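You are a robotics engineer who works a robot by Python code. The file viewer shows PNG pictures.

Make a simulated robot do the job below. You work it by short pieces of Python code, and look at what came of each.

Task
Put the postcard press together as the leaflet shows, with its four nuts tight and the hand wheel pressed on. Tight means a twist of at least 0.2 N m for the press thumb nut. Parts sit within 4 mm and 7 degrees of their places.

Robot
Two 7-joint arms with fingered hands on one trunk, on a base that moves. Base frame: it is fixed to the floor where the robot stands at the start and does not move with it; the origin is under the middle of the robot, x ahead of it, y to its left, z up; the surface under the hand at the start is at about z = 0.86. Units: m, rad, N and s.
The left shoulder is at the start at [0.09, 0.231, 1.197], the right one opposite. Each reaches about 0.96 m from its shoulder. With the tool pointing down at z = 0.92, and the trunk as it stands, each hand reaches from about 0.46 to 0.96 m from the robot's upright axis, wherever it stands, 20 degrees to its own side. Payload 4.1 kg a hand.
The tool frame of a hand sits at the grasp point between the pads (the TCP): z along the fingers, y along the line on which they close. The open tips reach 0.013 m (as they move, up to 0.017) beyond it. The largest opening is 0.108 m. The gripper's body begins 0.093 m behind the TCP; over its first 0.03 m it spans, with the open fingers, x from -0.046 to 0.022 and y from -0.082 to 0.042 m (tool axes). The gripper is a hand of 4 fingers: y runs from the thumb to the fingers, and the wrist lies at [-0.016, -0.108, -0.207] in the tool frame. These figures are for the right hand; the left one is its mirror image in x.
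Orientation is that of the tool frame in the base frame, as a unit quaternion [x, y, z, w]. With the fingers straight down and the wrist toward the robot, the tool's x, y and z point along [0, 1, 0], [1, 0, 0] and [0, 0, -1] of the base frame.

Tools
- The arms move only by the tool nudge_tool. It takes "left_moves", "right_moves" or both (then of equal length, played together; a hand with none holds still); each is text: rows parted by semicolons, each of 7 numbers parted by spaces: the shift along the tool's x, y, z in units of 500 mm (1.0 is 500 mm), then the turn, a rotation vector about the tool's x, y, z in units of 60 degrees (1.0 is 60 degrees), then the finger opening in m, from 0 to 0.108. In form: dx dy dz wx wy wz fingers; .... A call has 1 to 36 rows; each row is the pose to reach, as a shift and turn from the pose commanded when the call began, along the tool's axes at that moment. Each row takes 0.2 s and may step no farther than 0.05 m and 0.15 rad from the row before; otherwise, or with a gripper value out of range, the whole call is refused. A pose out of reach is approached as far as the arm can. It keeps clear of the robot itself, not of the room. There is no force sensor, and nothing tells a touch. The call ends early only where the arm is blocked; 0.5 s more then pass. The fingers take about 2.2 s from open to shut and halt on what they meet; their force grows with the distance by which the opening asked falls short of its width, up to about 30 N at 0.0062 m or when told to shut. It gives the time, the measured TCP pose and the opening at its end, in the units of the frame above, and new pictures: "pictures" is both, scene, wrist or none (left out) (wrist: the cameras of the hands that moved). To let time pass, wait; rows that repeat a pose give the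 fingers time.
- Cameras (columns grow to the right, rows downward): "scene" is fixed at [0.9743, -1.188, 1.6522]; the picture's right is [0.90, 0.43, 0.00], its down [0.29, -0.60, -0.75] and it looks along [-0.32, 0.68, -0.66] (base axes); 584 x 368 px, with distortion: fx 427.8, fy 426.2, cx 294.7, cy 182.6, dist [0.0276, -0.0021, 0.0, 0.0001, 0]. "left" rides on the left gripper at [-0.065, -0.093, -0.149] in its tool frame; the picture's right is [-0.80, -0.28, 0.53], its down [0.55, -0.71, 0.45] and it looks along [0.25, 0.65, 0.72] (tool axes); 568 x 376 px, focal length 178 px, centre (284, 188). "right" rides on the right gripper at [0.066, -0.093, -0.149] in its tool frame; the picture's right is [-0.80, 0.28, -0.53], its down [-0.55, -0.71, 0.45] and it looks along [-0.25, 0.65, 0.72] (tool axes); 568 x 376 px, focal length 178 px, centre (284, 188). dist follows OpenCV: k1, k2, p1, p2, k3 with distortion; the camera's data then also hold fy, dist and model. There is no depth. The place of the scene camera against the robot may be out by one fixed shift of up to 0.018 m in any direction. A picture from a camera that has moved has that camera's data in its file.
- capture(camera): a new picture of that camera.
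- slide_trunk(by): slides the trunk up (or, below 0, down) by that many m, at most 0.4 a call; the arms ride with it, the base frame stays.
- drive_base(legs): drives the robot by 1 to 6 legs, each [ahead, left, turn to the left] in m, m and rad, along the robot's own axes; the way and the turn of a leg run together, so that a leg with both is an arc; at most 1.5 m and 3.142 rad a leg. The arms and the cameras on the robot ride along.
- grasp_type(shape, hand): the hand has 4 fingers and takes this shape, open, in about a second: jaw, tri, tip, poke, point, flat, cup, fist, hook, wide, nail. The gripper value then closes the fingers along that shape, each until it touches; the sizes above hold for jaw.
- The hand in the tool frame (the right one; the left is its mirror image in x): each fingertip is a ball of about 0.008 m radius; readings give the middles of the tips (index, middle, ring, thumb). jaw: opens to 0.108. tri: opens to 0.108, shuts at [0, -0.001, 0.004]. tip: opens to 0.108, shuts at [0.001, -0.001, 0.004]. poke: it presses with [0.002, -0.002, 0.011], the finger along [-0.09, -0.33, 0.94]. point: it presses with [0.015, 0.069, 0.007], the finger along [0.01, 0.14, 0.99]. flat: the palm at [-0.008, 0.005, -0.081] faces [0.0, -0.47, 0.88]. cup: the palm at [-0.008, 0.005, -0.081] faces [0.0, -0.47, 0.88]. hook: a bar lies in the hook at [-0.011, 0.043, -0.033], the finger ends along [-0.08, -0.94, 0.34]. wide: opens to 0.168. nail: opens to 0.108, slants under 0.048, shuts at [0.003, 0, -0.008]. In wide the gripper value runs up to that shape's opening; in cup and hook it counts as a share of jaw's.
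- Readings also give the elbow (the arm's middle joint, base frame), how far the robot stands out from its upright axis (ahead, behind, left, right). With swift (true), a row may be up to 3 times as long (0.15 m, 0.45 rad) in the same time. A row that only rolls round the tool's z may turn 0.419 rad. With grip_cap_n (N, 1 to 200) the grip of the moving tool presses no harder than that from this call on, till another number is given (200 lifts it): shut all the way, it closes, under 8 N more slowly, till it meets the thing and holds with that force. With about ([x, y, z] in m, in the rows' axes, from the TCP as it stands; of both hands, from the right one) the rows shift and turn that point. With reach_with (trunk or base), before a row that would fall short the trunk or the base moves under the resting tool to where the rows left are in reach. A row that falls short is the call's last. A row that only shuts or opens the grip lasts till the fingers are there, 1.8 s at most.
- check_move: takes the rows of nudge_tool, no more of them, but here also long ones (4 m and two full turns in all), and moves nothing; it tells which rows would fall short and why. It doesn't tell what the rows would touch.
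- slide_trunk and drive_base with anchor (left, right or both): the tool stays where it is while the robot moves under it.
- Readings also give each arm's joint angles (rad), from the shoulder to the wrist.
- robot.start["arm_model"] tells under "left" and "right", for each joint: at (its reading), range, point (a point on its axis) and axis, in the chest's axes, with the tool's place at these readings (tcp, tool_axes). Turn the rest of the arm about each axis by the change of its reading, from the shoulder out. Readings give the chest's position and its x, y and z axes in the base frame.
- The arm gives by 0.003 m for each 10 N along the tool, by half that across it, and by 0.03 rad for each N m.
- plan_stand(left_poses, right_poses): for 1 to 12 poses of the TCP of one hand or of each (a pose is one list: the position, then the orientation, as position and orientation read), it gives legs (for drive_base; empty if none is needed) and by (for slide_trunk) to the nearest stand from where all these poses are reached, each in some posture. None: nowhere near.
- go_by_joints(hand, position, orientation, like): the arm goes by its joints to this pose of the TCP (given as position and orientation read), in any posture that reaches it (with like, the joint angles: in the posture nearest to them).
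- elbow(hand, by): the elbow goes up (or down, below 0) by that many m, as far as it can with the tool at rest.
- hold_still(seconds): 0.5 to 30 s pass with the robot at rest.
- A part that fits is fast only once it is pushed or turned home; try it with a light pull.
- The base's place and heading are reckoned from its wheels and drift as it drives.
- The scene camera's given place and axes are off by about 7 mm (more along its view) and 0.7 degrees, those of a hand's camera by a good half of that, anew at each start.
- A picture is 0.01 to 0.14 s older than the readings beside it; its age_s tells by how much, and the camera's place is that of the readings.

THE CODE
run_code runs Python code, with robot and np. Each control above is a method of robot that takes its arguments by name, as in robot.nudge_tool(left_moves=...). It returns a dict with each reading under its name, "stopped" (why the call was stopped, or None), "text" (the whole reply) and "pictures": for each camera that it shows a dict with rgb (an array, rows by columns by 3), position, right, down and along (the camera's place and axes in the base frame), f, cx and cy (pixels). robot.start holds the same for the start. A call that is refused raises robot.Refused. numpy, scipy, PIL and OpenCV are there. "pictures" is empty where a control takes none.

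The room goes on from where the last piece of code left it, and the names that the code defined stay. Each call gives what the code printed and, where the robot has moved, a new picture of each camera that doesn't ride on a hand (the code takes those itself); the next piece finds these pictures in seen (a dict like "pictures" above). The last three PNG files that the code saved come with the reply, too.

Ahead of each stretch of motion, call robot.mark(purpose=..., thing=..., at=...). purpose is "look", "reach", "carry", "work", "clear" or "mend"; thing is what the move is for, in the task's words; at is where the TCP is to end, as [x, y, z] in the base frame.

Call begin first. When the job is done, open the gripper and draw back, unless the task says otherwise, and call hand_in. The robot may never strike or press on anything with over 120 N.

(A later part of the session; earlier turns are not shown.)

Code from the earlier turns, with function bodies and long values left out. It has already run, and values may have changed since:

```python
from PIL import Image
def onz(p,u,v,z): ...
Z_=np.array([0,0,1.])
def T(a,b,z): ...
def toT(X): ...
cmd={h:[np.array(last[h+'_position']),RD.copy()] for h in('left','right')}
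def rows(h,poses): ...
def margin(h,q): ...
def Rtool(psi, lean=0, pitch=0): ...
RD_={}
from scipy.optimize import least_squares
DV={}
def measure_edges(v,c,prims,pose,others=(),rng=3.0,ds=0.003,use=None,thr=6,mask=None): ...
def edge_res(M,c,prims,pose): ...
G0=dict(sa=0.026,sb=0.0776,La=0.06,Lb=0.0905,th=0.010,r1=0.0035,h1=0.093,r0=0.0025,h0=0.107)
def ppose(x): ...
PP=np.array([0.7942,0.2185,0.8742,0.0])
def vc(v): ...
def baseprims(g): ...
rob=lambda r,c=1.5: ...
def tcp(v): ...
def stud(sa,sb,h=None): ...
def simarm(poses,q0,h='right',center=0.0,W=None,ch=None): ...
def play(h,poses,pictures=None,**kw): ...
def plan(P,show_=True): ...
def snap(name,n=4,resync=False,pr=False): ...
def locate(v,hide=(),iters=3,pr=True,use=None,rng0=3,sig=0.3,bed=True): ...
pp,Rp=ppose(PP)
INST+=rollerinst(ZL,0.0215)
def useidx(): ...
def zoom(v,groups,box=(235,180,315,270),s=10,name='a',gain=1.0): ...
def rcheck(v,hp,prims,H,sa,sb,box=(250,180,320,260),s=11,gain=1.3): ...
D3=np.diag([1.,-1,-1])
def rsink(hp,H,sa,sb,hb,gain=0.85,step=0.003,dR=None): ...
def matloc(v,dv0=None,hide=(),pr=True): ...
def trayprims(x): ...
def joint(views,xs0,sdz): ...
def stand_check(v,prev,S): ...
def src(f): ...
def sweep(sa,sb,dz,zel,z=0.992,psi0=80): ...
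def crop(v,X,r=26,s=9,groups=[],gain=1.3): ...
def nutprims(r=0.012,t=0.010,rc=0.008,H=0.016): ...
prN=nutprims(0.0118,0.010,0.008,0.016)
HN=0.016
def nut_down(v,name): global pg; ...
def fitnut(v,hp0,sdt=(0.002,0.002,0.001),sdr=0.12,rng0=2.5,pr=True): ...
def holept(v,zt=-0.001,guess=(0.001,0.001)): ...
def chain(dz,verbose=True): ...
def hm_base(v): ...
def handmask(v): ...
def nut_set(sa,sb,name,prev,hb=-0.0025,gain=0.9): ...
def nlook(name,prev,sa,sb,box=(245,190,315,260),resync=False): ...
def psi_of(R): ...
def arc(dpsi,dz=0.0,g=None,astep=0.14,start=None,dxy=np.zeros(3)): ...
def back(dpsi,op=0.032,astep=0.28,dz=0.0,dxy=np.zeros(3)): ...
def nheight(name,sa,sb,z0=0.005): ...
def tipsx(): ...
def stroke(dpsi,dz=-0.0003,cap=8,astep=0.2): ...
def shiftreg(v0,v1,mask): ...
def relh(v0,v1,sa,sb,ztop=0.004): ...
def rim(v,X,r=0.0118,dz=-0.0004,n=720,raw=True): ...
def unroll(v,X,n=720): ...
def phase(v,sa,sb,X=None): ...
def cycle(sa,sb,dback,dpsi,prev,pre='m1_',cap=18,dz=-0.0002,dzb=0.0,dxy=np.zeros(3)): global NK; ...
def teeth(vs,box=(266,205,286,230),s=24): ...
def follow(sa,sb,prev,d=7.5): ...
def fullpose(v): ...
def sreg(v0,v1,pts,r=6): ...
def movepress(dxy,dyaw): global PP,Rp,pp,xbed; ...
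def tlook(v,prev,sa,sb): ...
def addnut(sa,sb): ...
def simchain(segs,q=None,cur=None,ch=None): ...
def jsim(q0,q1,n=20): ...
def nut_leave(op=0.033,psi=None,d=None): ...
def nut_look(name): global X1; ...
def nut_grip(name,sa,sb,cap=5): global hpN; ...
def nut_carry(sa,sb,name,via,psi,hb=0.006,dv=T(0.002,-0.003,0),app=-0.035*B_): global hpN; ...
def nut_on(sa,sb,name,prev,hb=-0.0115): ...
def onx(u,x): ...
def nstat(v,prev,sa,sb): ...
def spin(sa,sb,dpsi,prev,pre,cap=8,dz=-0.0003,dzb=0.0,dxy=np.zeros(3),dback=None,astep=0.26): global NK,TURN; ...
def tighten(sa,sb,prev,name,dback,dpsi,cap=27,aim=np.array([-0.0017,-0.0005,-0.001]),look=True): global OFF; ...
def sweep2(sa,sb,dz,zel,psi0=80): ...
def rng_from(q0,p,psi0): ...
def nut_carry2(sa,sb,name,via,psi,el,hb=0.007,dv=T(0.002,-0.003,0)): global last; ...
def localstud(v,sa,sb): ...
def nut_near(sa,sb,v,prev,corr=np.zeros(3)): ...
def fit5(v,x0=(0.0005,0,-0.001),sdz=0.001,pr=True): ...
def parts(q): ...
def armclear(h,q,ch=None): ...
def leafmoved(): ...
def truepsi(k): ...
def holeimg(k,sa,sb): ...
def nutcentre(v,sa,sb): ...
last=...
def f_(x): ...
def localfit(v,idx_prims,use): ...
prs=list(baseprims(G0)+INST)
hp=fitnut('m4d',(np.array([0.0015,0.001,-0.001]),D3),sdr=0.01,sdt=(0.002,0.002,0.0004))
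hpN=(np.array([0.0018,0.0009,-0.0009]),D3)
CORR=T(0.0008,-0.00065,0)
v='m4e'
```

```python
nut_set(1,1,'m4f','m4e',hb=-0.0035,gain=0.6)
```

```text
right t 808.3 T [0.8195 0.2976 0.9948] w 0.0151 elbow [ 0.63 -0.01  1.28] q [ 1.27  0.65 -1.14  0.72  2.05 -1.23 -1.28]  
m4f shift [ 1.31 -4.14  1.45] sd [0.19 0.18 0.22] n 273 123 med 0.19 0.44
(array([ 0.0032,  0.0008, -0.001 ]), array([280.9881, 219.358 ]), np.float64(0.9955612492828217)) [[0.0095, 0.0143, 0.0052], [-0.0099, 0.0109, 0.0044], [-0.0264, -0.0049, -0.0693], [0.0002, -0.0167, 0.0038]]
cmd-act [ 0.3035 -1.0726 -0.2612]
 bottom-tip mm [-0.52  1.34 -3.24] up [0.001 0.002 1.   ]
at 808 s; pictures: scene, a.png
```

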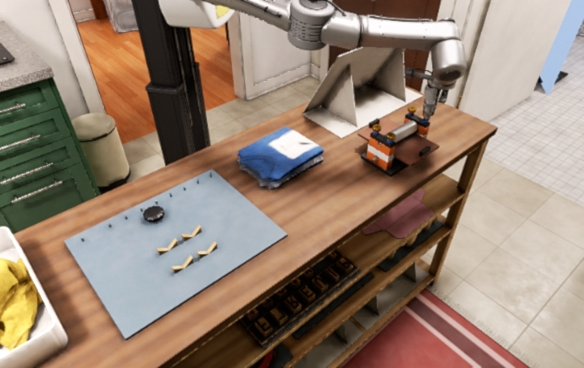

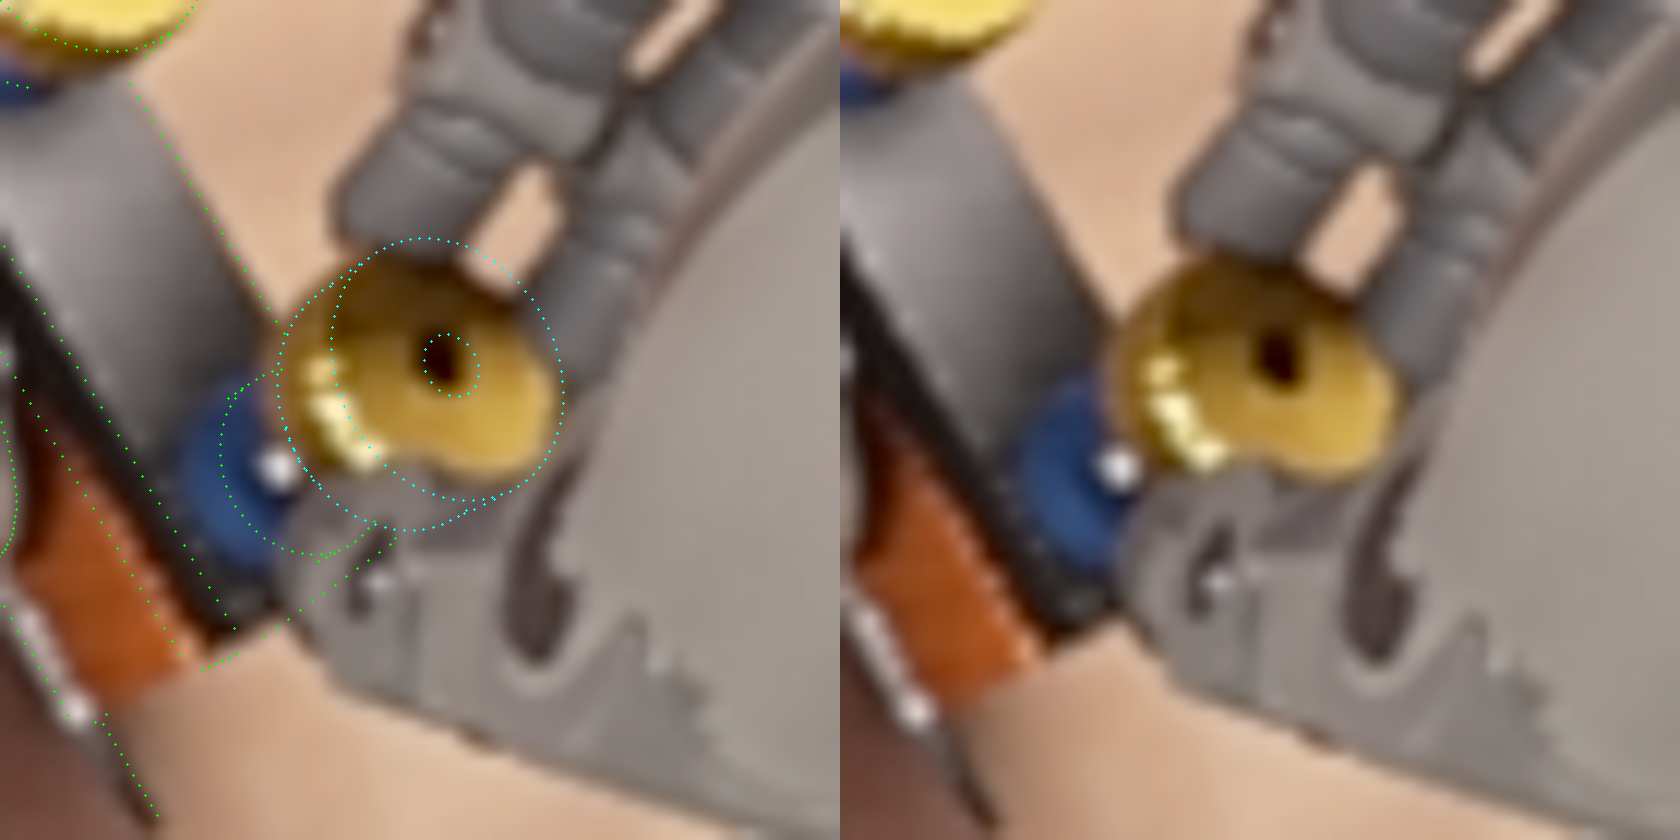

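```python
for v in ['m1a','m1b','m1c','m1d','m1e','m1f','m2a','m2b','m2c','m2d','m2_1','m3a','m3b','m3c','m3d','m3e','m3f','m3_1','m3_2','m4e','m4f']:
    r=RD_[v][0];print(v,r['right_width'],(np.array(r['right_fingertips'])[[0,1,3]]*1000).round(1).tolist(),round(tcp(v)[0][2]-stud(1,1)[2],4),holept(v)[1].round(1))
print(last['text'])
Image.fromarray(np.vstack([np.hstack([zoom(v,[],gain=1.3,name=None,s=9,box=(255,195,305,245)) for v in vs]) for vs in (('m3b','m3c','m3d','m3e'),('m2b','m2c','m4e','m4f'))])).save('a.png')
```

```text
m1a 0.0171 [[9.7, 16.0, 5.1], [-10.6, 13.3, 4.2], [-1.2, -19.6, 3.4]] 0.0227 [281.7 220. ]
m1b 0.0171 [[9.7, 16.0, 5.1], [-10.6, 13.3, 4.2], [-1.2, -19.6, 3.4]] 0.0155 [281.7 220. ]
m1c 0.0167 [[9.7, 16.0, 5.1], [-10.6, 13.3, 4.2], [-1.2, -19.6, 3.4]] 0.0115 [281.7 220.1]
m1d 0.0167 [[9.7, 16.0, 5.1], [-10.6, 13.3, 4.2], [-1.2, -19.6, 3.4]] 0.0075 [281.6 219.8]
m1e 0.0149 [[9.8, 14.6, 5.0], [-10.6, 13.3, 4.2], [-0.7, -18.9, 4.0]] 0.0049 [281.4 219.8]
m1f 0.0155 [[10.1, 15.3, 5.0], [-10.6, 13.3, 4.2], [-0.4, -19.1, 2.6]] 0.0041 [282.5 220.3]
m2a 0.0165 [[10.2, 15.7, 4.6], [-8.4, 15.0, 4.4], [0.0, -18.3, 3.3]] 0.0198 [282.4 219.8]
m2b 0.0165 [[10.2, 15.7, 4.6], [-8.4, 15.0, 4.4], [0.0, -18.3, 3.3]] 0.0158 [282.1 219.4]
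m2c 0.0159 [[8.7, 14.7, 5.4], [-8.9, 12.3, 4.1], [0.2, -16.5, 2.9]] 0.0028 [282.  219.7]
m2d 0.0158 [[10.0, 13.9, 4.6], [-9.2, 14.2, 4.1], [-1.2, -18.5, 3.0]] 0.0036 [283.6 220.5]
m2_1 0.0163 [[9.8, 15.7, 5.0], [-10.2, 11.6, 3.4], [-0.7, -18.6, 2.7]] 0.0024 [282.3 219.2]
m3a 0.0163 [[10.2, 14.0, 5.0], [-10.2, 14.5, 4.3], [-0.4, -20.3, 3.4]] 0.0224 [282.7 221.4]
m3b 0.0163 [[10.2, 14.0, 5.0], [-10.2, 14.5, 4.3], [-0.4, -20.3, 3.4]] 0.0163 [282.9 221.8]
m3c 0.0151 [[8.8, 12.0, 4.3], [-9.9, 13.3, 4.2], [-0.4, -19.2, 2.9]] 0.0129 [282.9 222.3]
m3d 0.0152 [[8.8, 12.0, 4.3], [-9.9, 13.3, 4.2], [-0.4, -19.2, 2.9]] 0.0096 [282.9 222.5]
m3e 0.0159 [[9.3, 12.2, 3.7], [-9.9, 13.3, 4.2], [-0.4, -19.2, 2.9]] 0.0054 [283.4 221.6]
m3f 0.0142 [[10.8, 13.1, 5.4], [-10.3, 13.6, 3.9], [-0.4, -19.2, 2.9]] 0.0044 [286.3 223.4]
m3_1 0.0166 [[10.1, 14.1, 3.7], [-9.3, 13.8, 3.9], [-0.4, -19.2, 2.9]] 0.0031 [284.2 220.8]
m3_2 0.0156 [[10.1, 13.8, 4.1], [-10.3, 13.8, 3.8], [-0.4, -20.0, 3.1]] 0.0029 [284.4 221.5]
m4e 0.0199 [[10.1, 16.3, 4.7], [-8.6, 14.4, 3.1], [-1.4, -18.8, 2.9]] 0.0166 [281.8 219.8]
m4f 0.0151 [[9.5, 14.3, 5.2], [-9.9, 10.9, 4.4], [0.2, -16.7, 3.8]] 0.0119 [281.  219.4]
clock: 808.3
left_position: [0.569, 0.4967, 1.1463]
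left_orientation: [0.463, 0.836, 0.13, 0.264]
left_width: 0.1081
left_shape: jaw
left_fingertips: [[-0.0093, 0.0612, 0.004], [0.0103, 0.0618, 0.0034], [0.0276, 0.0625, -0.0009], [0.0069, -0.0607, 0.0019]]
left_joint angles: [1.436, 1.604, -1.606, 2.183, -2.843, 0.855, -1.091]
left_elbow: [0.113, 0.6, 1.4302]
right_position: [0.87, -0.0568, 0.9948]
right_orientation: [-0.054, 0.999, 0.0, 0.0]
right_width: 0.0151
right_shape: tri
right_fingertips: [[0.0095, 0.0143, 0.0052], [-0.0099, 0.0109, 0.0044], [-0.0264, -0.0049, -0.0693], [0.0002, -0.0167, 0.0038]]
right_joint angles: [1.269, 0.653, -1.138, 0.716, 2.047, -1.234, -1.278]
right_elbow: [0.5692, -0.2593, 1.2754]
right joints allow a turn about the tool's z of: [0.698, 0.0]
trunk travel left (down, up): [-0.83, 0.11]
robot x, y, heading: [0.0436, -0.02, 0.257]
stands out: [0.84, 0.289, 0.667, 0.431]
chest position: [0.0523, -0.0177, 1.325]
chest axes: [[0.9675, 0.2528, -0.0046], [-0.2529, 0.9675, -0.0007], [0.0043, 0.0019, 1.0]]
at 808 s; pictures: a.png
```

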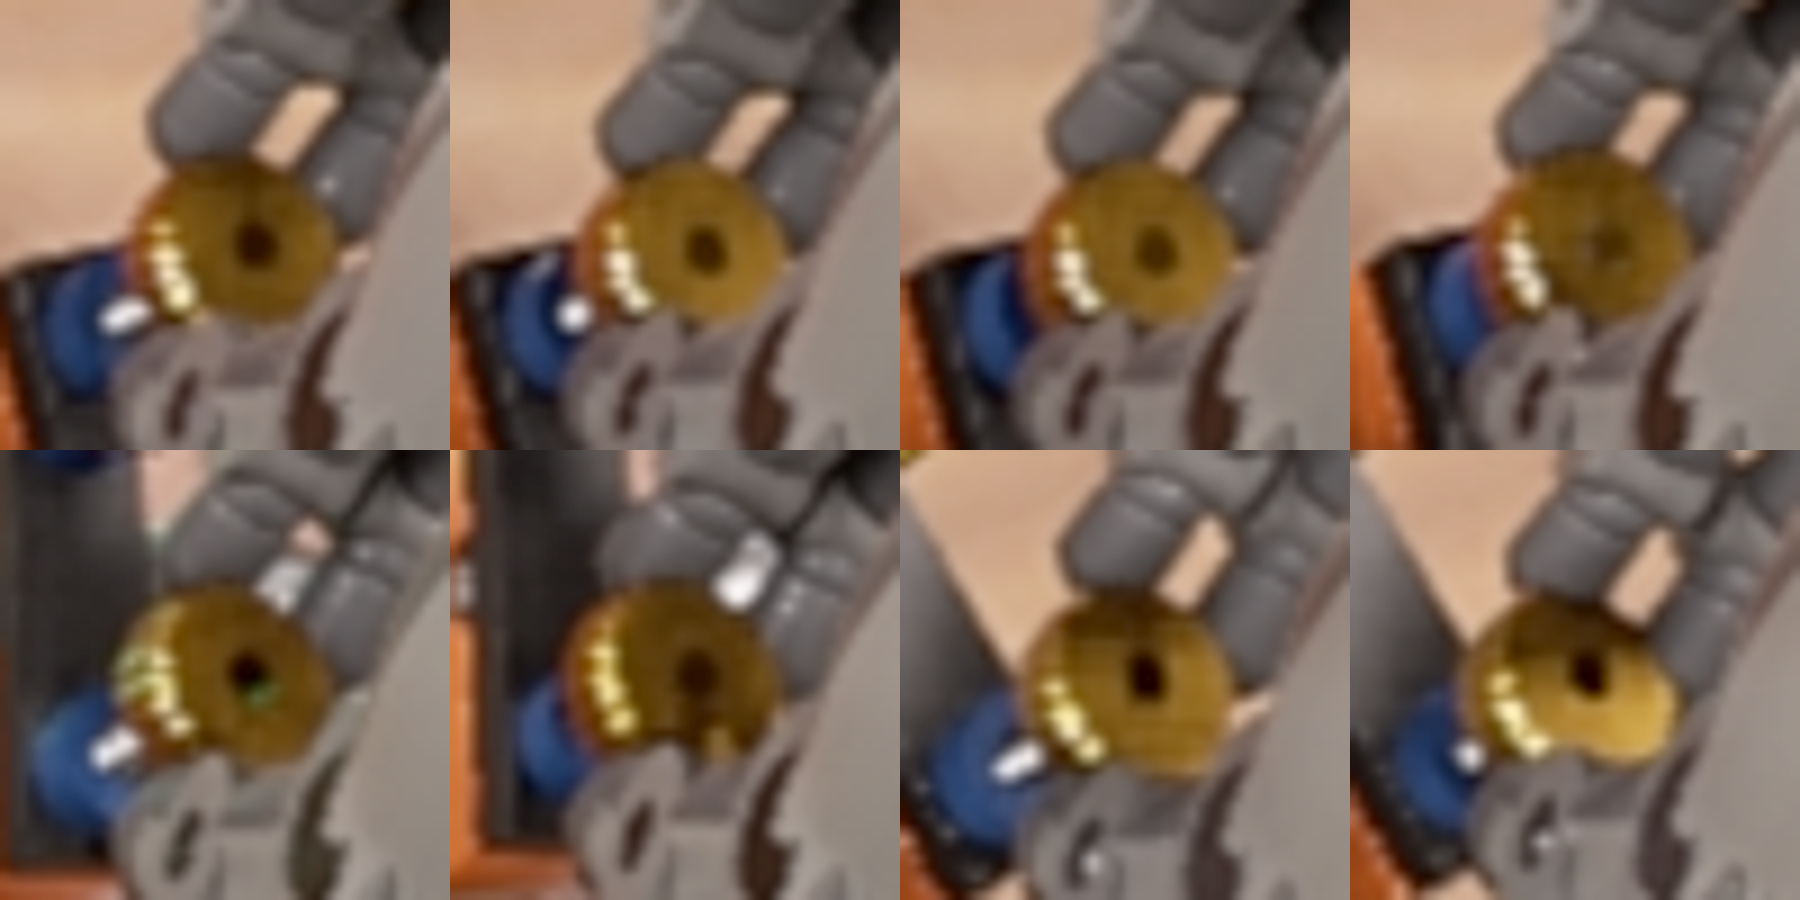

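```python
for v in ['m1c','m2b','m2d','m3b','m3e','m3f','m3_5','m3T1o','m4d','m4f']:
    r=RD_[v][0];print(v,round(psi_of(tcp(v)[1])),[l for l in r['text'].split('\n') if 'allow' in l],r['right_joint angles'])
v='m4f';DV[v]=DV[v]+CORR
for use in ([26],[31],[23]): print(use,localfit(v,prs,use))
print((nheight(v,1,1,z0=0.012)*1000).round(2));fitnut(v,hpN);fitnut(v,hpN,sdr=0.01,sdt=(0.002,0.002,0.001))
p,R=tcp(v);print('stud in tool',R.T@(stud(1,1)-p)*1000)
pt=cmd['right'][0]-0.008*Z_
rs=rows('right',[(pt,Rtool(ps),0.0) for ps in range(120,-25,-10)])
r=robot.check_move(right_moves=rs);print(r['text'])
```

```text
m1c 145 ["right joints allow a turn about the tool's z of: [2.793, -1.92]"] [0.806, 0.829, -0.45, 1.323, 1.684, -1.73, -1.37]
m2b 152 ["right joints allow a turn about the tool's z of: [4.363, -0.524]"] [1.009, 0.766, -0.576, 0.923, 1.682, -1.822, -1.688]
m2d -8 ["right joints allow a turn about the tool's z of: [0.524, -3.316]"] [0.578, 0.63, -0.469, 1.703, 0.195, -1.756, 1.307]
m3b 138 ["right joints allow a turn about the tool's z of: [3.84, -0.175]"] [1.218, 0.675, -1.016, 0.918, 1.958, -1.4, -1.367]
m3e 138 ["right joints allow a turn about the tool's z of: [3.84, -0.175]"] [1.208, 0.654, -1.012, 0.885, 1.948, -1.396, -1.389]
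m3f -12 ["right joints allow a turn about the tool's z of: [1.222, -2.793]"] [1.031, 0.632, -1.124, 1.52, 0.572, -1.716, 1.887]
m3_5 -12 ["right joints allow a turn about the tool's z of: [1.222, -1.571]"] [1.183, 0.705, -1.379, 1.548, 0.752, -1.604, 2.037]
m3T1o 41 ["right joints allow a turn about the tool's z of: [2.269, -0.698]"] [1.185, 0.935, -1.491, 1.691, 0.709, -0.925, 1.337]
m4d 120 [] [1.276, 0.696, -1.157, 0.787, 2.061, -1.22, -1.239]
m4f 120 ["right joints allow a turn about the tool's z of: [0.698, 0.0]"] [1.269, 0.653, -1.138, 0.716, 2.047, -1.234, -1.278]
[26] (array([-0.35,  0.1 ]), 42, np.float64(0.08))
[31] (array([-0.56,  0.02]), 182, np.float64(0.21))
[23] (array([ 0.75, -0.31]), 175, np.float64(0.17))
[ 0.01  0.01 11.1 ]
 in hand mm [ 2.92  0.55 -0.92] up [-0.045  0.177 -0.983] sd [ 0.4  0.6  0.9 27.3 29.6] 105 0.19
 in hand mm [ 3.28 -0.84 -0.75] up [ 0.     0.002 -1.   ] sd [0.3 0.6 0.9 9.5 9.6] 96 0.34
stud in tool [ 2.4138  0.4413 11.8612]
every row is in reach
right fingertips at the last pose, as now bent (base frame): [[0.885, -0.06, 0.98], [0.869, -0.071, 0.981], [0.846, -0.072, 1.054], [0.856, -0.045, 0.982]]
at 808 s; pictures: scene
```

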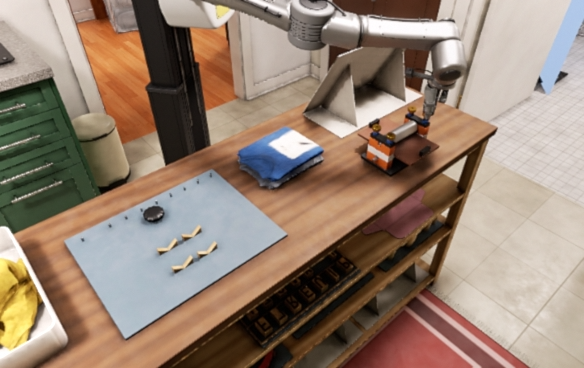

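```python
cmd['right']=list(tcp('m4f'))
p0,R0_=cmd['right'];d=stud(1,1)-(p0+R0_@np.array([0.0021,0.0007,0]));d[2]=0;print(toT(d)*1000)
play('right',[(p0+0.6*d-z*Z_,R0_,0.0) for z in (0.0006,0.0016,0.0027,0.0036)])
def nl(v,prev,z0):
    snap(v,6);DV[v]=DV[prev]-CORR;locate(v,use=useidx());DV[v]=DV[v]+CORR
    p,R=tcp(v);print(tipsx(),'hole px',holept(v)[1].round(2),'stud in tool',(R.T@(stud(1,1)-p)*1000).round(2),'nheight',(nheight(v,1,1,z0=z0)*1000).round(2),'cmd-act',(toT(cmd['right'][0]-p)*1000).round(2));fitnut(v,hpN)
    z=nheight(v,1,1,z0=z0)[2];box=(250,195,305,250)
    Image.fromarray(np.hstack([zoom(v,[(baseprims(G0)+INST,ppose(PP),(0,255,0)),(prN,(stud(1,1)+z*Z_,Rp),(0,255,255))],gain=1.3,name=None,s=14,box=box),zoom(v,[],gain=1.3,name=None,s=14,box=box)])).save('a.png')
nl('m4g','m4f',0.009)
```

```text
[-0.1508 -0.4075  0.    ]
right t 809.6 T [0.8189 0.2974 0.989 ] w 0.0137 elbow [ 0.63 -0.01  1.27] q [ 1.26  0.65 -1.14  0.71  2.05 -1.23 -1.28]  
m4g shift [ 1.83 -3.93  0.23] sd [0.19 0.17 0.22] n 262 116 med 0.19 0.45
tips [[9.2, 14.8, 4.7], [-9.9, 10.9, 4.4], [-1.2, -18.3, 3.6]] hole px [280.83 220.74] stud in tool [2.17 0.63 8.44] nheight [0.08 0.01 6.87] cmd-act [ 0.01  0.06 -0.18]
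 in hand mm [ 2.7  -0.26 -0.6 ] up [-0.038  0.086 -0.996] sd [ 0.4  0.6  0.9 32.7 34.5] 101 0.15
at 810 s; pictures: scene, a.png
```

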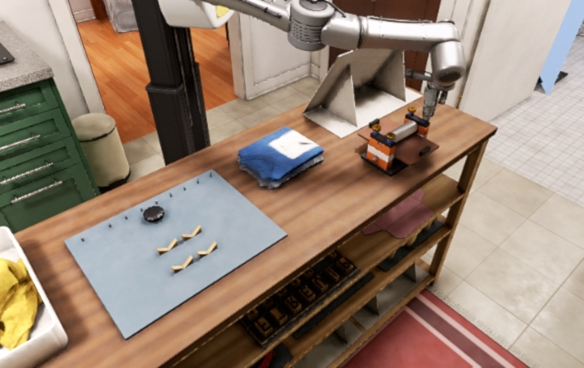

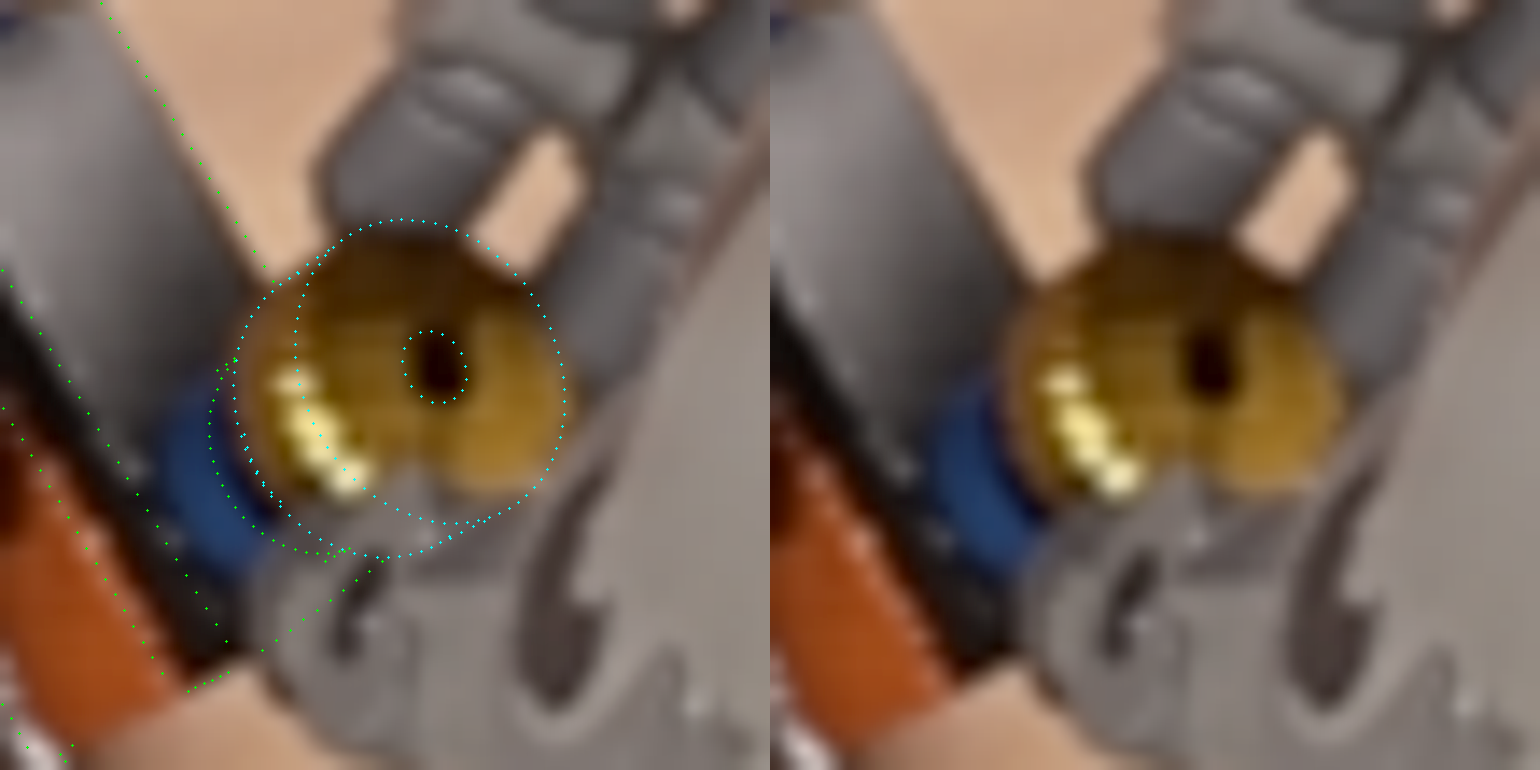

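```python
robot.mark(purpose='work',thing='press thumb nut',at=(stud(1,1)+0.003*Z_).tolist())
p0,R0_=cmd['right'];OFF=np.array([0.0020,0.0005,0.0])
P=[(p0-z*Z_,R0_,0.0) for z in (0.001,0.0024,0.0038)];P+=arc(-75,dz=-0.0003,start=P[-1][:2],astep=0.2)
Q=plan(P);play('right',P);TURN=75;print('sim',Q[-1].round(2))
nstat('m4i','m4g',1,1)
P=arc(-75,astep=0.2);Q=plan(P);print([(round(psi_of(p[1])),round(armclear('right',q),3),margin('right',q).min().round(2)) for p,q in zip(P,Q)])
print([l for l in last['text'].split('\n') if 'allow' in l])
```

```text
rows 11 err 0.0 end q [ 1.27  0.92 -1.61  1.49  0.9  -0.7   1.13] min margin [1.63 1.   0.91 0.56 0.82 0.74 1.65] j6 -1.27 -0.48 j2max 0.93 elbow end [ 0.65 -0.1   1.3 ] min elbow z 1.273 leaf 0.081
right t 812.3 T [0.8173 0.2932 0.9872] w 0.0157 elbow [ 0.65 -0.1   1.32] q [ 1.33  0.94 -1.7   1.52  0.89 -0.68  1.2 ]  
sim [ 1.27  0.92 -1.61  1.49  0.9  -0.7   1.13]
   m4i turned 75 tips [[9.3, 16.0, 3.9], [-9.4, 12.1, 4.1], [0.2, -17.1, 2.7]] in tool [ 2.   1.7 -1.5] height 5.36 phase (np.float64(1.5), np.float64(0.83)) psi 45.2 lag -0.1 DV [ 0.2 -1.6 -0.6] leaf 0.077
rows 8 err 0.0 end q [ 1.34  0.61 -1.56  1.23  1.02 -1.54  2.18] min margin [1.63 1.01 0.89 1.   1.84 0.46 0.82] j6 -1.54 -0.74 j2max 0.92 elbow end [0.62 0.02 1.28] min elbow z 1.281 leaf 0.06
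[(39, np.float64(0.079), np.float64(0.89)), (28, np.float64(0.08), np.float64(0.91)), (17, np.float64(0.074), np.float64(0.92)), (6, np.float64(0.068), np.float64(0.83)), (-5, np.float64(0.064), np.float64(0.7)), (-16, np.float64(0.062), np.float64(0.59)), (-25, np.float64(0.061), np.float64(0.5)), (-30, np.float64(0.06), np.float64(0.46))]
["right joints allow a turn about the tool's z of: [1.92, -0.349]"]
at 812 s; pictures: scene
```

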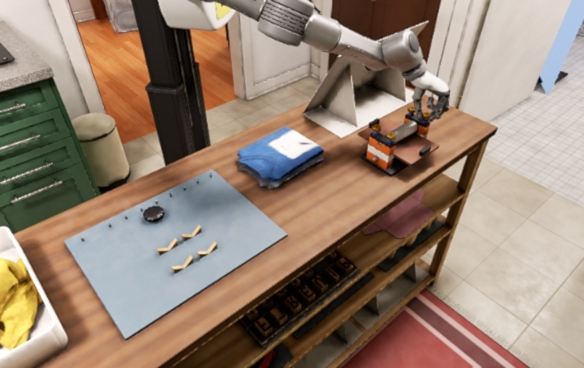

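```python
P=arc(-75,astep=0.22,dz=-0.0002);play('right',P);TURN+=75
nstat('m4j','m4i',1,1)
NK=0
p,R=tcp('m4j');X=nutcentre('m4j',1,1);h_=R.T@(X-p);print(h_*1000)
Pb=back(150,op=0.030,astep=0.3);Q=plan(Pb);print(np.abs(np.diff(Q,axis=0)).max(0).round(2))
print(leafmoved())
```

```text
right t 814.4 T [0.8151 0.2925 0.9868] w 0.0155 elbow [0.62 0.01 1.28] q [ 1.34  0.62 -1.56  1.26  1.01 -1.56  2.21]  
   m4j turned 150 tips [[9.3, 16.0, 3.9], [-9.4, 12.1, 4.1], [0.2, -17.1, 2.7]] in tool [1.7 2.9 0.1] height 4.3 phase (np.float64(3.7), np.float64(3.95)) psi -29.9 lag -0.13 DV [ 1.  -0.6  0.1] leaf 0.06
[1.6802 2.9016 0.0868]
rows 11 err 0.0005 end q [ 1.3   0.59 -1.19  0.55  2.11 -1.27 -1.38] min margin [1.56 0.99 0.76 0.51 0.75 0.47 0.82] j6 -1.54 -0.41 j2max 0.93 elbow end [0.62 0.02 1.28] min elbow z 1.277 leaf 0.059
[0.08 0.12 0.25 0.28 0.54 0.3  0.83]
   leaflet px [array([-0.01, -0.01]), array([-0.32,  1.17]), array([-1.9 ,  7.54])]
0.01
at 814 s; pictures: scene
```

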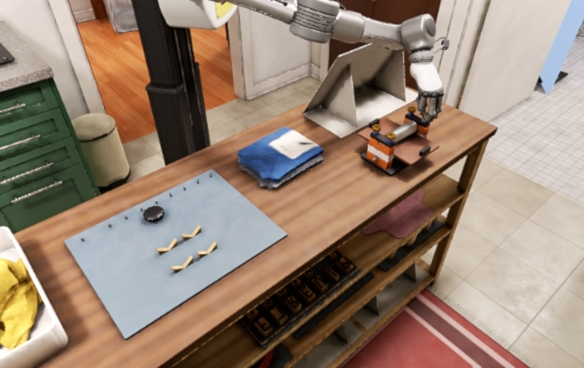

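```python
def spin2(sa,sb,dpsi,prev,pre,db,df,cap=8,dz=-0.00033,dzb=0.0,astep=0.26):
    global NK,TURN
    NK+=1;P=back(dpsi,op=0.031,dz=dzb,dxy=db,astep=0.3);p1,R1=P[-1][:2];P+=[(p1,R1,0.0),(p1,R1,0.0)]+arc(-dpsi,dz=dz,g=0.0,astep=astep,start=(p1,R1),dxy=df)
    Q=simarm(P,last['right_joint angles']);cl=min(armclear('right',q) for q in Q);mg=np.min([margin('right',q) for q in Q])
    assert cl>0.03 and mg>0.07,(cl,mg)
    play('right',P,grip_cap_n=cap);TURN+=dpsi;return nstat(pre+'%d'%NK,prev,sa,sb)
OFF=np.array([0.0003,0,0])
DF=T(0.0019,-0.0013,0)
pv=spin2(1,1,145,'m4j','m4_',T(0.0011,0.0012,0),DF,dzb=-0.0003)
zoom(pv,[],gain=1.3,s=12,box=(250,195,305,250))
```

```text
right t 821.8 T [0.8162 0.2959 0.9856] w 0.0175 elbow [0.62 0.   1.27] q [ 1.28  0.61 -1.45  1.24  0.92 -1.6   2.16]  
   m4_1 turned 295 tips [[10.1, 13.7, 5.0], [-9.2, 13.9, 3.9], [-0.6, -18.6, 2.7]] in tool [-0.7  1.7 -1.3] height 4.33 phase (np.float64(4.9), np.float64(1.7)) psi -29.8 lag -0.05 DV [ 0.6 -0.8 -0.1] leaf 0.053
at 822 s; pictures: scene, a.png
```

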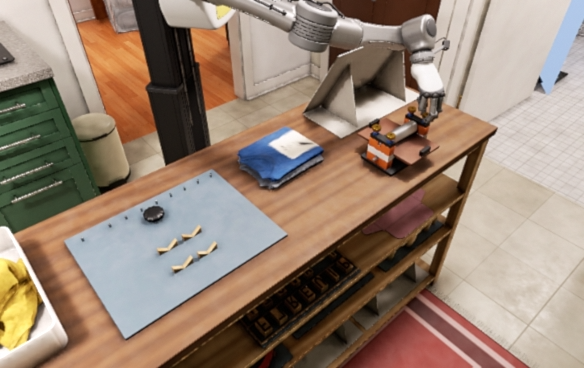

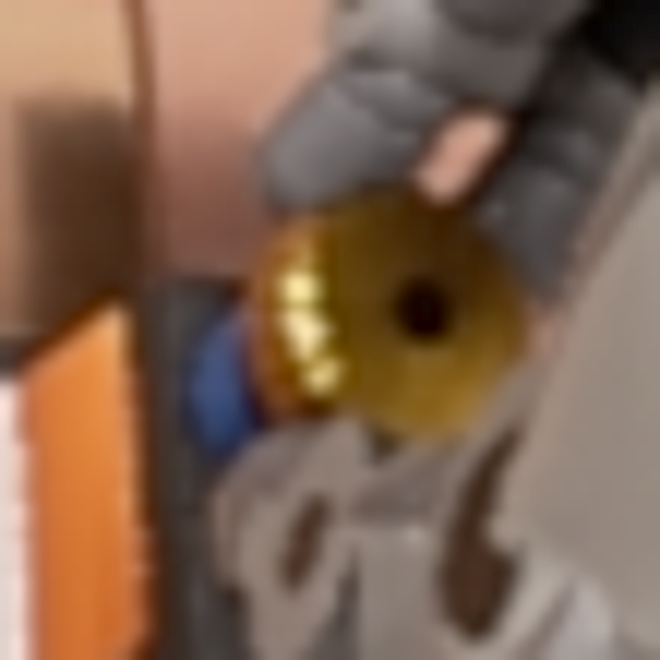

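```python
for i in range(3):
    p,R=tcp(pv);h_=R.T@(nutcentre(pv,1,1)-p);e=R@np.r_[0.3*(h_[:2]-[0.0,0.0005]),0]
    pv=spin2(1,1,145,pv,'m4_',-DF+e,DF)
zoom(pv,[],gain=1.3,s=12,box=(250,195,305,250))
```

```text
right t 829.2 T [0.8166 0.2946 0.9841] w 0.015 elbow [0.62 0.01 1.26] q [ 1.27  0.61 -1.43  1.24  0.92 -1.62  2.15]  
   m4_2 turned 440 tips [[9.8, 13.9, 4.5], [-8.8, 15.5, 4.2], [-0.8, -18.2, 3.3]] in tool [-0.5  2.4 -0.6] height 3.71 phase (np.float64(5.7), np.float64(3.39)) psi -29.9 lag -0.13 DV [1.7 0.7 0.3] leaf 0.047
right t 836.2 T [0.8161 0.2945 0.984 ] w 0.0202 elbow [0.62 0.   1.25] q [ 1.25  0.61 -1.41  1.24  0.89 -1.62  2.15]  
   m4_3 turned 585 tips [[8.9, 15.7, 3.9], [-9.9, 15.3, 3.9], [-0.9, -20.4, 2.0]] in tool [ 0.5  1.3 -1.2] height 3.36 phase (np.float64(5.1), np.float64(0.73)) psi -29.9 lag -0.13 DV [0.  0.4 0.3] leaf 0.046
right t 843.4 T [0.816  0.2943 0.9837] w 0.0194 elbow [0.62 0.01 1.25] q [ 1.25  0.6  -1.4   1.23  0.89 -1.63  2.14]  
   m4_4 turned 730 tips [[11.0, 14.5, 4.2], [-10.6, 14.1, 3.2], [-0.5, -19.1, 2.1]] in tool [ 0.5  1.5 -0.6] height 2.94 phase (np.float64(10.7), np.float64(4.01)) psi -30.1 lag -0.34 DV [-0.1  0.2  0.7] leaf 0.045
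at 843 s; pictures: scene, a.png
```

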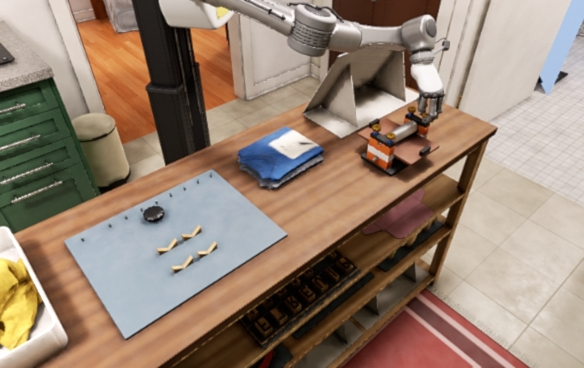

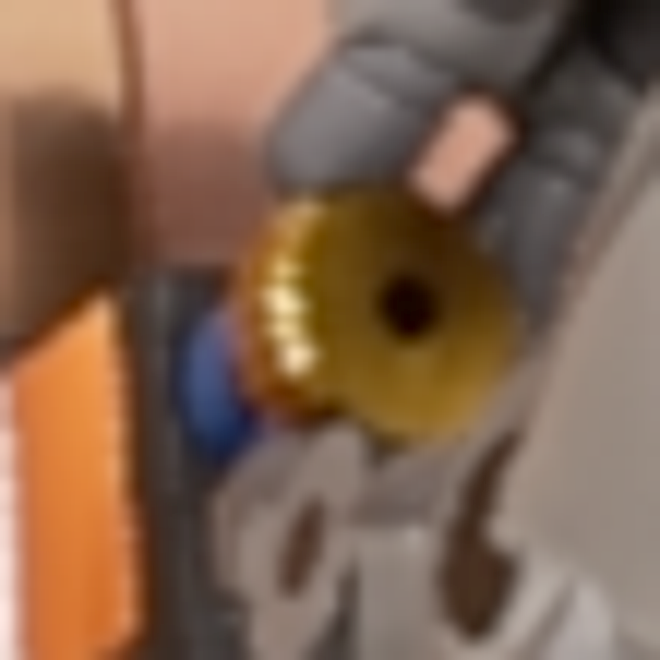

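```python
for i in range(4):
    p,R=tcp(pv);h_=R.T@(nutcentre(pv,1,1)-p);e=R@np.r_[0.3*(h_[:2]-[0.0,0.0008]),0]
    pv=spin2(1,1,145,pv,'m4_',-DF+e,DF)
    if h_[0]<-0.002: break
zoom(pv,[],gain=1.3,s=12,box=(250,195,305,250));print(fullpose(pv))
```

```text
right t 850.8 T [0.8173 0.2937 0.9824] w 0.0182 elbow [0.61 0.01 1.25] q [ 1.23  0.59 -1.38  1.22  0.87 -1.64  2.12]  
   m4_5 turned 875 tips [[11.0, 14.5, 4.2], [-10.6, 14.1, 3.2], [-0.9, -19.2, 3.6]] in tool [-0.   1.6 -0.9] height 2.55 phase (np.float64(13.6), np.float64(3.31)) psi -29.9 lag -0.17 DV [ 0.4 -0.   1.4] leaf 0.042
right t 857.8 T [0.8179 0.2947 0.9832] w 0.0165 elbow [0.62 0.   1.25] q [ 1.23  0.59 -1.37  1.22  0.86 -1.64  2.12]  
   m4_6 turned 1020 tips [[9.6, 12.9, 4.8], [-10.6, 14.1, 3.2], [-0.7, -20.3, 2.4]] in tool [-0.3  0.8  0. ] height 2.0 phase (np.float64(5.9), np.float64(1.96)) psi -29.9 lag -0.16 DV [ 1.2 -0.7  0.9] leaf 0.042
right t 865.2 T [0.817  0.2943 0.9833] w 0.0174 elbow [0.62 0.01 1.25] q [ 1.23  0.59 -1.36  1.22  0.85 -1.65  2.12]  
   m4_7 turned 1165 tips [[9.3, 14.1, 4.0], [-10.4, 14.5, 3.4], [-0.6, -19.4, 3.2]] in tool [-0.3  1.3 -0.9] height 2.11 phase (np.float64(8.9), np.float64(3.31)) psi -30.1 lag -0.35 DV [2.3 0.1 1.1] leaf 0.039
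right t 872.7 T [0.8175 0.2942 0.9826] w 0.0148 elbow [0.62 0.   1.25] q [ 1.23  0.6  -1.36  1.23  0.85 -1.65  2.12]  
   m4_8 turned 1310 tips [[8.8, 15.3, 4.4], [-10.4, 14.5, 3.4], [-1.0, -19.2, 3.8]] in tool [ 1.   1.7 -0.5] height 8.39 phase (np.float64(0.2), np.float64(1.86)) psi -29.9 lag -0.11 DV [1.  1.4 0.4] leaf 0.039
(array([-0.04, -0.55, -0.75]), np.float64(0.09))
at 873 s; pictures: scene, a.png
```

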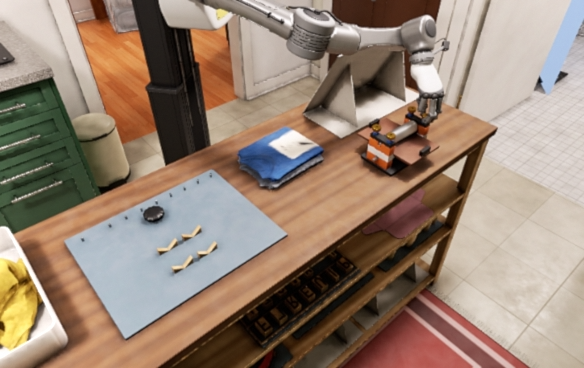

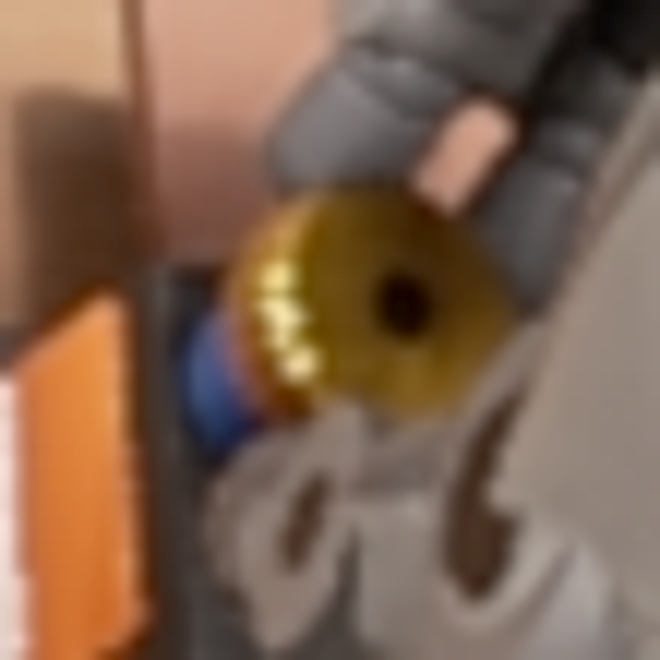

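```python
print((nheight(pv,1,1,z0=0.0015)*1000).round(2))
p,R=tcp(pv);h_=R.T@(nutcentre(pv,1,1)-p);e=R@np.r_[0.3*(h_[:2]-[0.0,0.0008]),0]
pv=spin2(1,1,140,pv,'m4_',-DF+e,DF)
print((nheight(pv,1,1,z0=0.0015)*1000).round(2),fullpose(pv))
Image.fromarray(np.hstack([zoom(v,[],gain=1.3,s=11,name=None,box=(250,195,305,250)) for v in ('m4_7','m4_8',pv)])).save('a.png')
```

```text
[0.11 0.07 1.16]
right t 879.9 T [0.8176 0.2931 0.9838] w 0.0153 elbow [0.62 0.01 1.25] q [ 1.24  0.6  -1.39  1.23  0.87 -1.63  2.13]  
   m4_9 turned 1450 tips [[10.3, 13.2, 4.1], [-9.0, 14.0, 4.5], [-1.7, -18.7, 2.4]] in tool [ 1.   0.9 -0.4] height 1.22 phase (np.float64(14.1), np.float64(1.92)) psi -29.6 lag 0.17 DV [1.4 0.8 0.7] leaf 0.043
[0.1  0.06 1.12] (array([-0.05, -0.41, -0.68]), np.float64(-0.1))
at 880 s; pictures: scene, a.png
```

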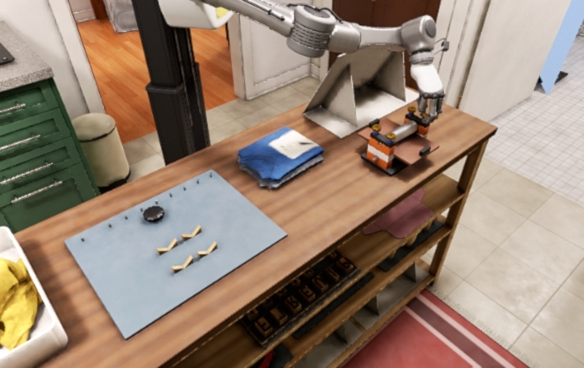

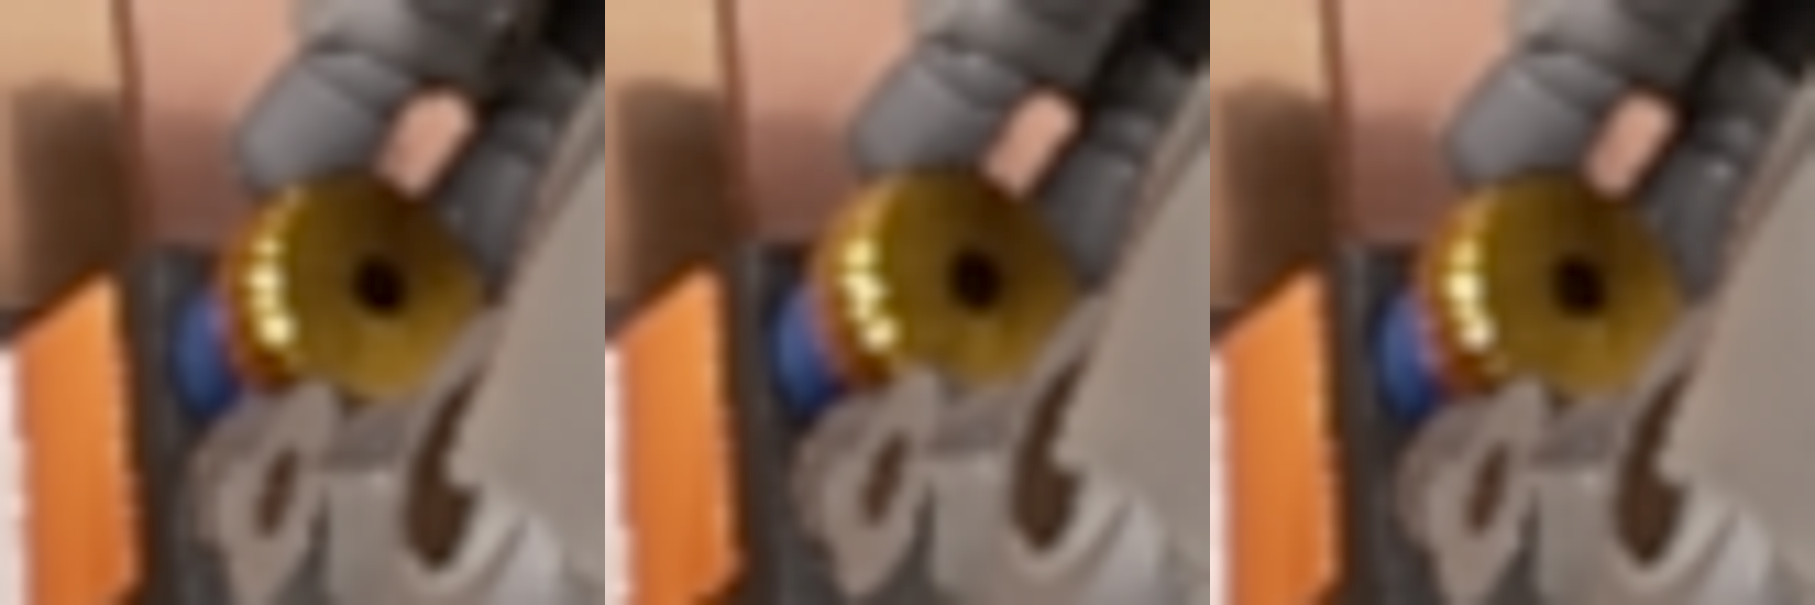

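```python
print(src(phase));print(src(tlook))
pv2=follow(1,1,pv)
Image.fromarray(np.hstack([zoom(v,[],gain=1.3,s=20,name=None,box=(264,205,300,238)) for v in (pv,pv2)])).save('a.png')
```

```text
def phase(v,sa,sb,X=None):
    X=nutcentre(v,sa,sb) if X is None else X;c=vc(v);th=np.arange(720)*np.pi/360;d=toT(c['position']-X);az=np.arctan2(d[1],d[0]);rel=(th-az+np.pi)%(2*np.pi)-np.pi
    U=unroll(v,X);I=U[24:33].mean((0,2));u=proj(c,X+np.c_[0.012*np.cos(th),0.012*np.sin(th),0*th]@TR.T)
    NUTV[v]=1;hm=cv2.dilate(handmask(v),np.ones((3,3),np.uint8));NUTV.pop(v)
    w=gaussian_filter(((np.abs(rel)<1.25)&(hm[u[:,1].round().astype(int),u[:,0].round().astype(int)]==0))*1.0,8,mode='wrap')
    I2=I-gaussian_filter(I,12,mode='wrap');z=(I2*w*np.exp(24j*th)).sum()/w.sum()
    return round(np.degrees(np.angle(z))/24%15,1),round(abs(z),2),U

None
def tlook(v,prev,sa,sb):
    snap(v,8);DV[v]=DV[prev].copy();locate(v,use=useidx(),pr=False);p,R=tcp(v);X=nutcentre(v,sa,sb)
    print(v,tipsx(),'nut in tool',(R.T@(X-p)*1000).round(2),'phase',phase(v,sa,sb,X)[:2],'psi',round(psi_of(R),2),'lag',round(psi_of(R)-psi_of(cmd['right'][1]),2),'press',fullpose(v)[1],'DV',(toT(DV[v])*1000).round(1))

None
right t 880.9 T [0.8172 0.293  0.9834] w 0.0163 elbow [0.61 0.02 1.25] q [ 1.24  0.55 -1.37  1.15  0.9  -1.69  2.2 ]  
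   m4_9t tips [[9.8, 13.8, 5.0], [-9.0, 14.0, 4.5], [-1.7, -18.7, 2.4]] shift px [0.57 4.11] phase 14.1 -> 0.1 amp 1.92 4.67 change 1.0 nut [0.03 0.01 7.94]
at 881 s; pictures: scene, a.png
```

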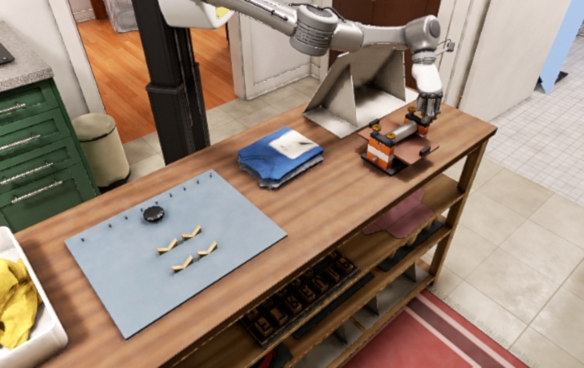

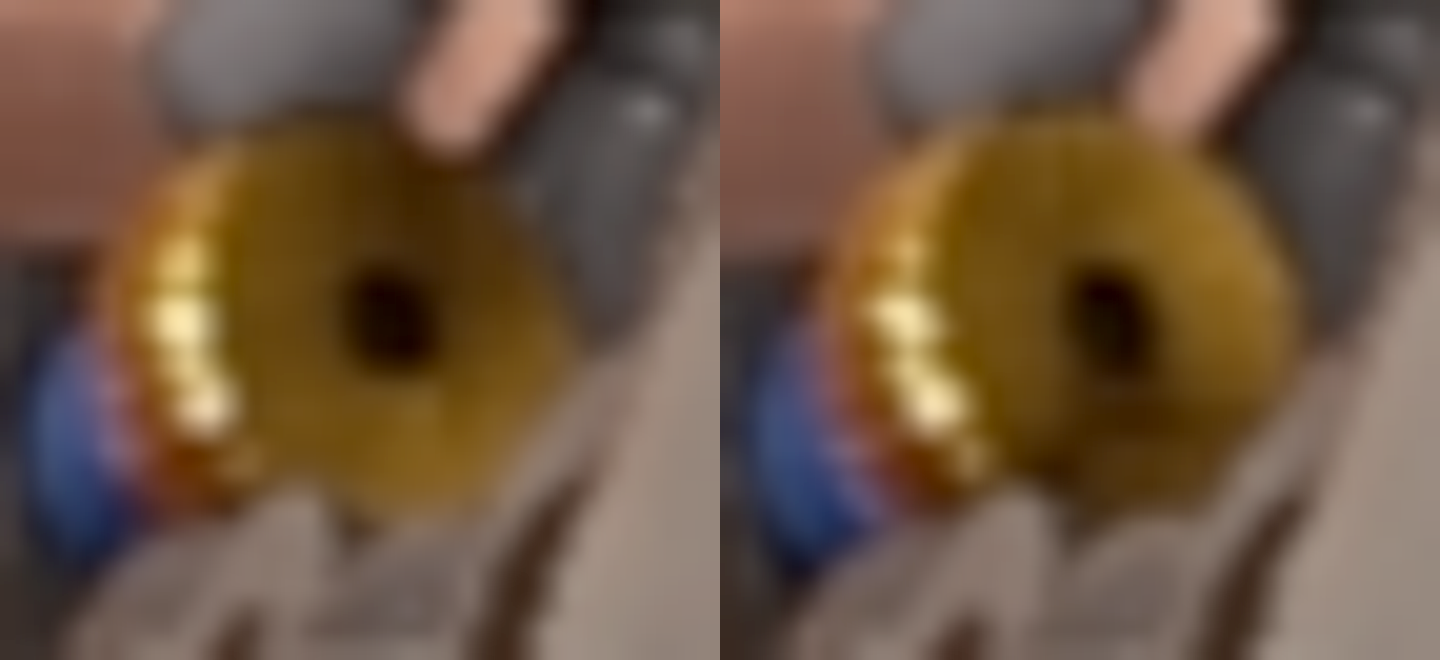

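```python
for v in (pv,pv2):
    p,R=tcp(v);X=nutcentre(v,1,1);print(v,(R.T@(X-p)*1000).round(1),(Rp.T@(X-stud(1,1))*1000).round(1),phase(v,1,1,X)[:2],psi_of(R),holept(v)[1])
    u=holept(v)[1];X2=onz(vc(v),*u,stud(1,1)[2]+0.0018);print('   by hole',phase(v,1,1,X2)[:2])
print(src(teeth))
```

```text
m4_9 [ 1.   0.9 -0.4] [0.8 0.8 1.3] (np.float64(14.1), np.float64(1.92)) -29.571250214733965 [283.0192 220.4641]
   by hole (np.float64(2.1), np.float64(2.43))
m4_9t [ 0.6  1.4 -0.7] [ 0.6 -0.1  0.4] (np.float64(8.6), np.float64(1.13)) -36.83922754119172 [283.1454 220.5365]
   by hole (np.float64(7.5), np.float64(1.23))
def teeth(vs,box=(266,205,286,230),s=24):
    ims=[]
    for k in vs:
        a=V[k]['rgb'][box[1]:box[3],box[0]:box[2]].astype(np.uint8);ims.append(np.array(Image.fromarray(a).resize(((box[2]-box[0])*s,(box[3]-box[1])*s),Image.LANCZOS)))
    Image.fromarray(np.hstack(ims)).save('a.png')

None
at 881 s; pictures: none, as the robot has not moved
```

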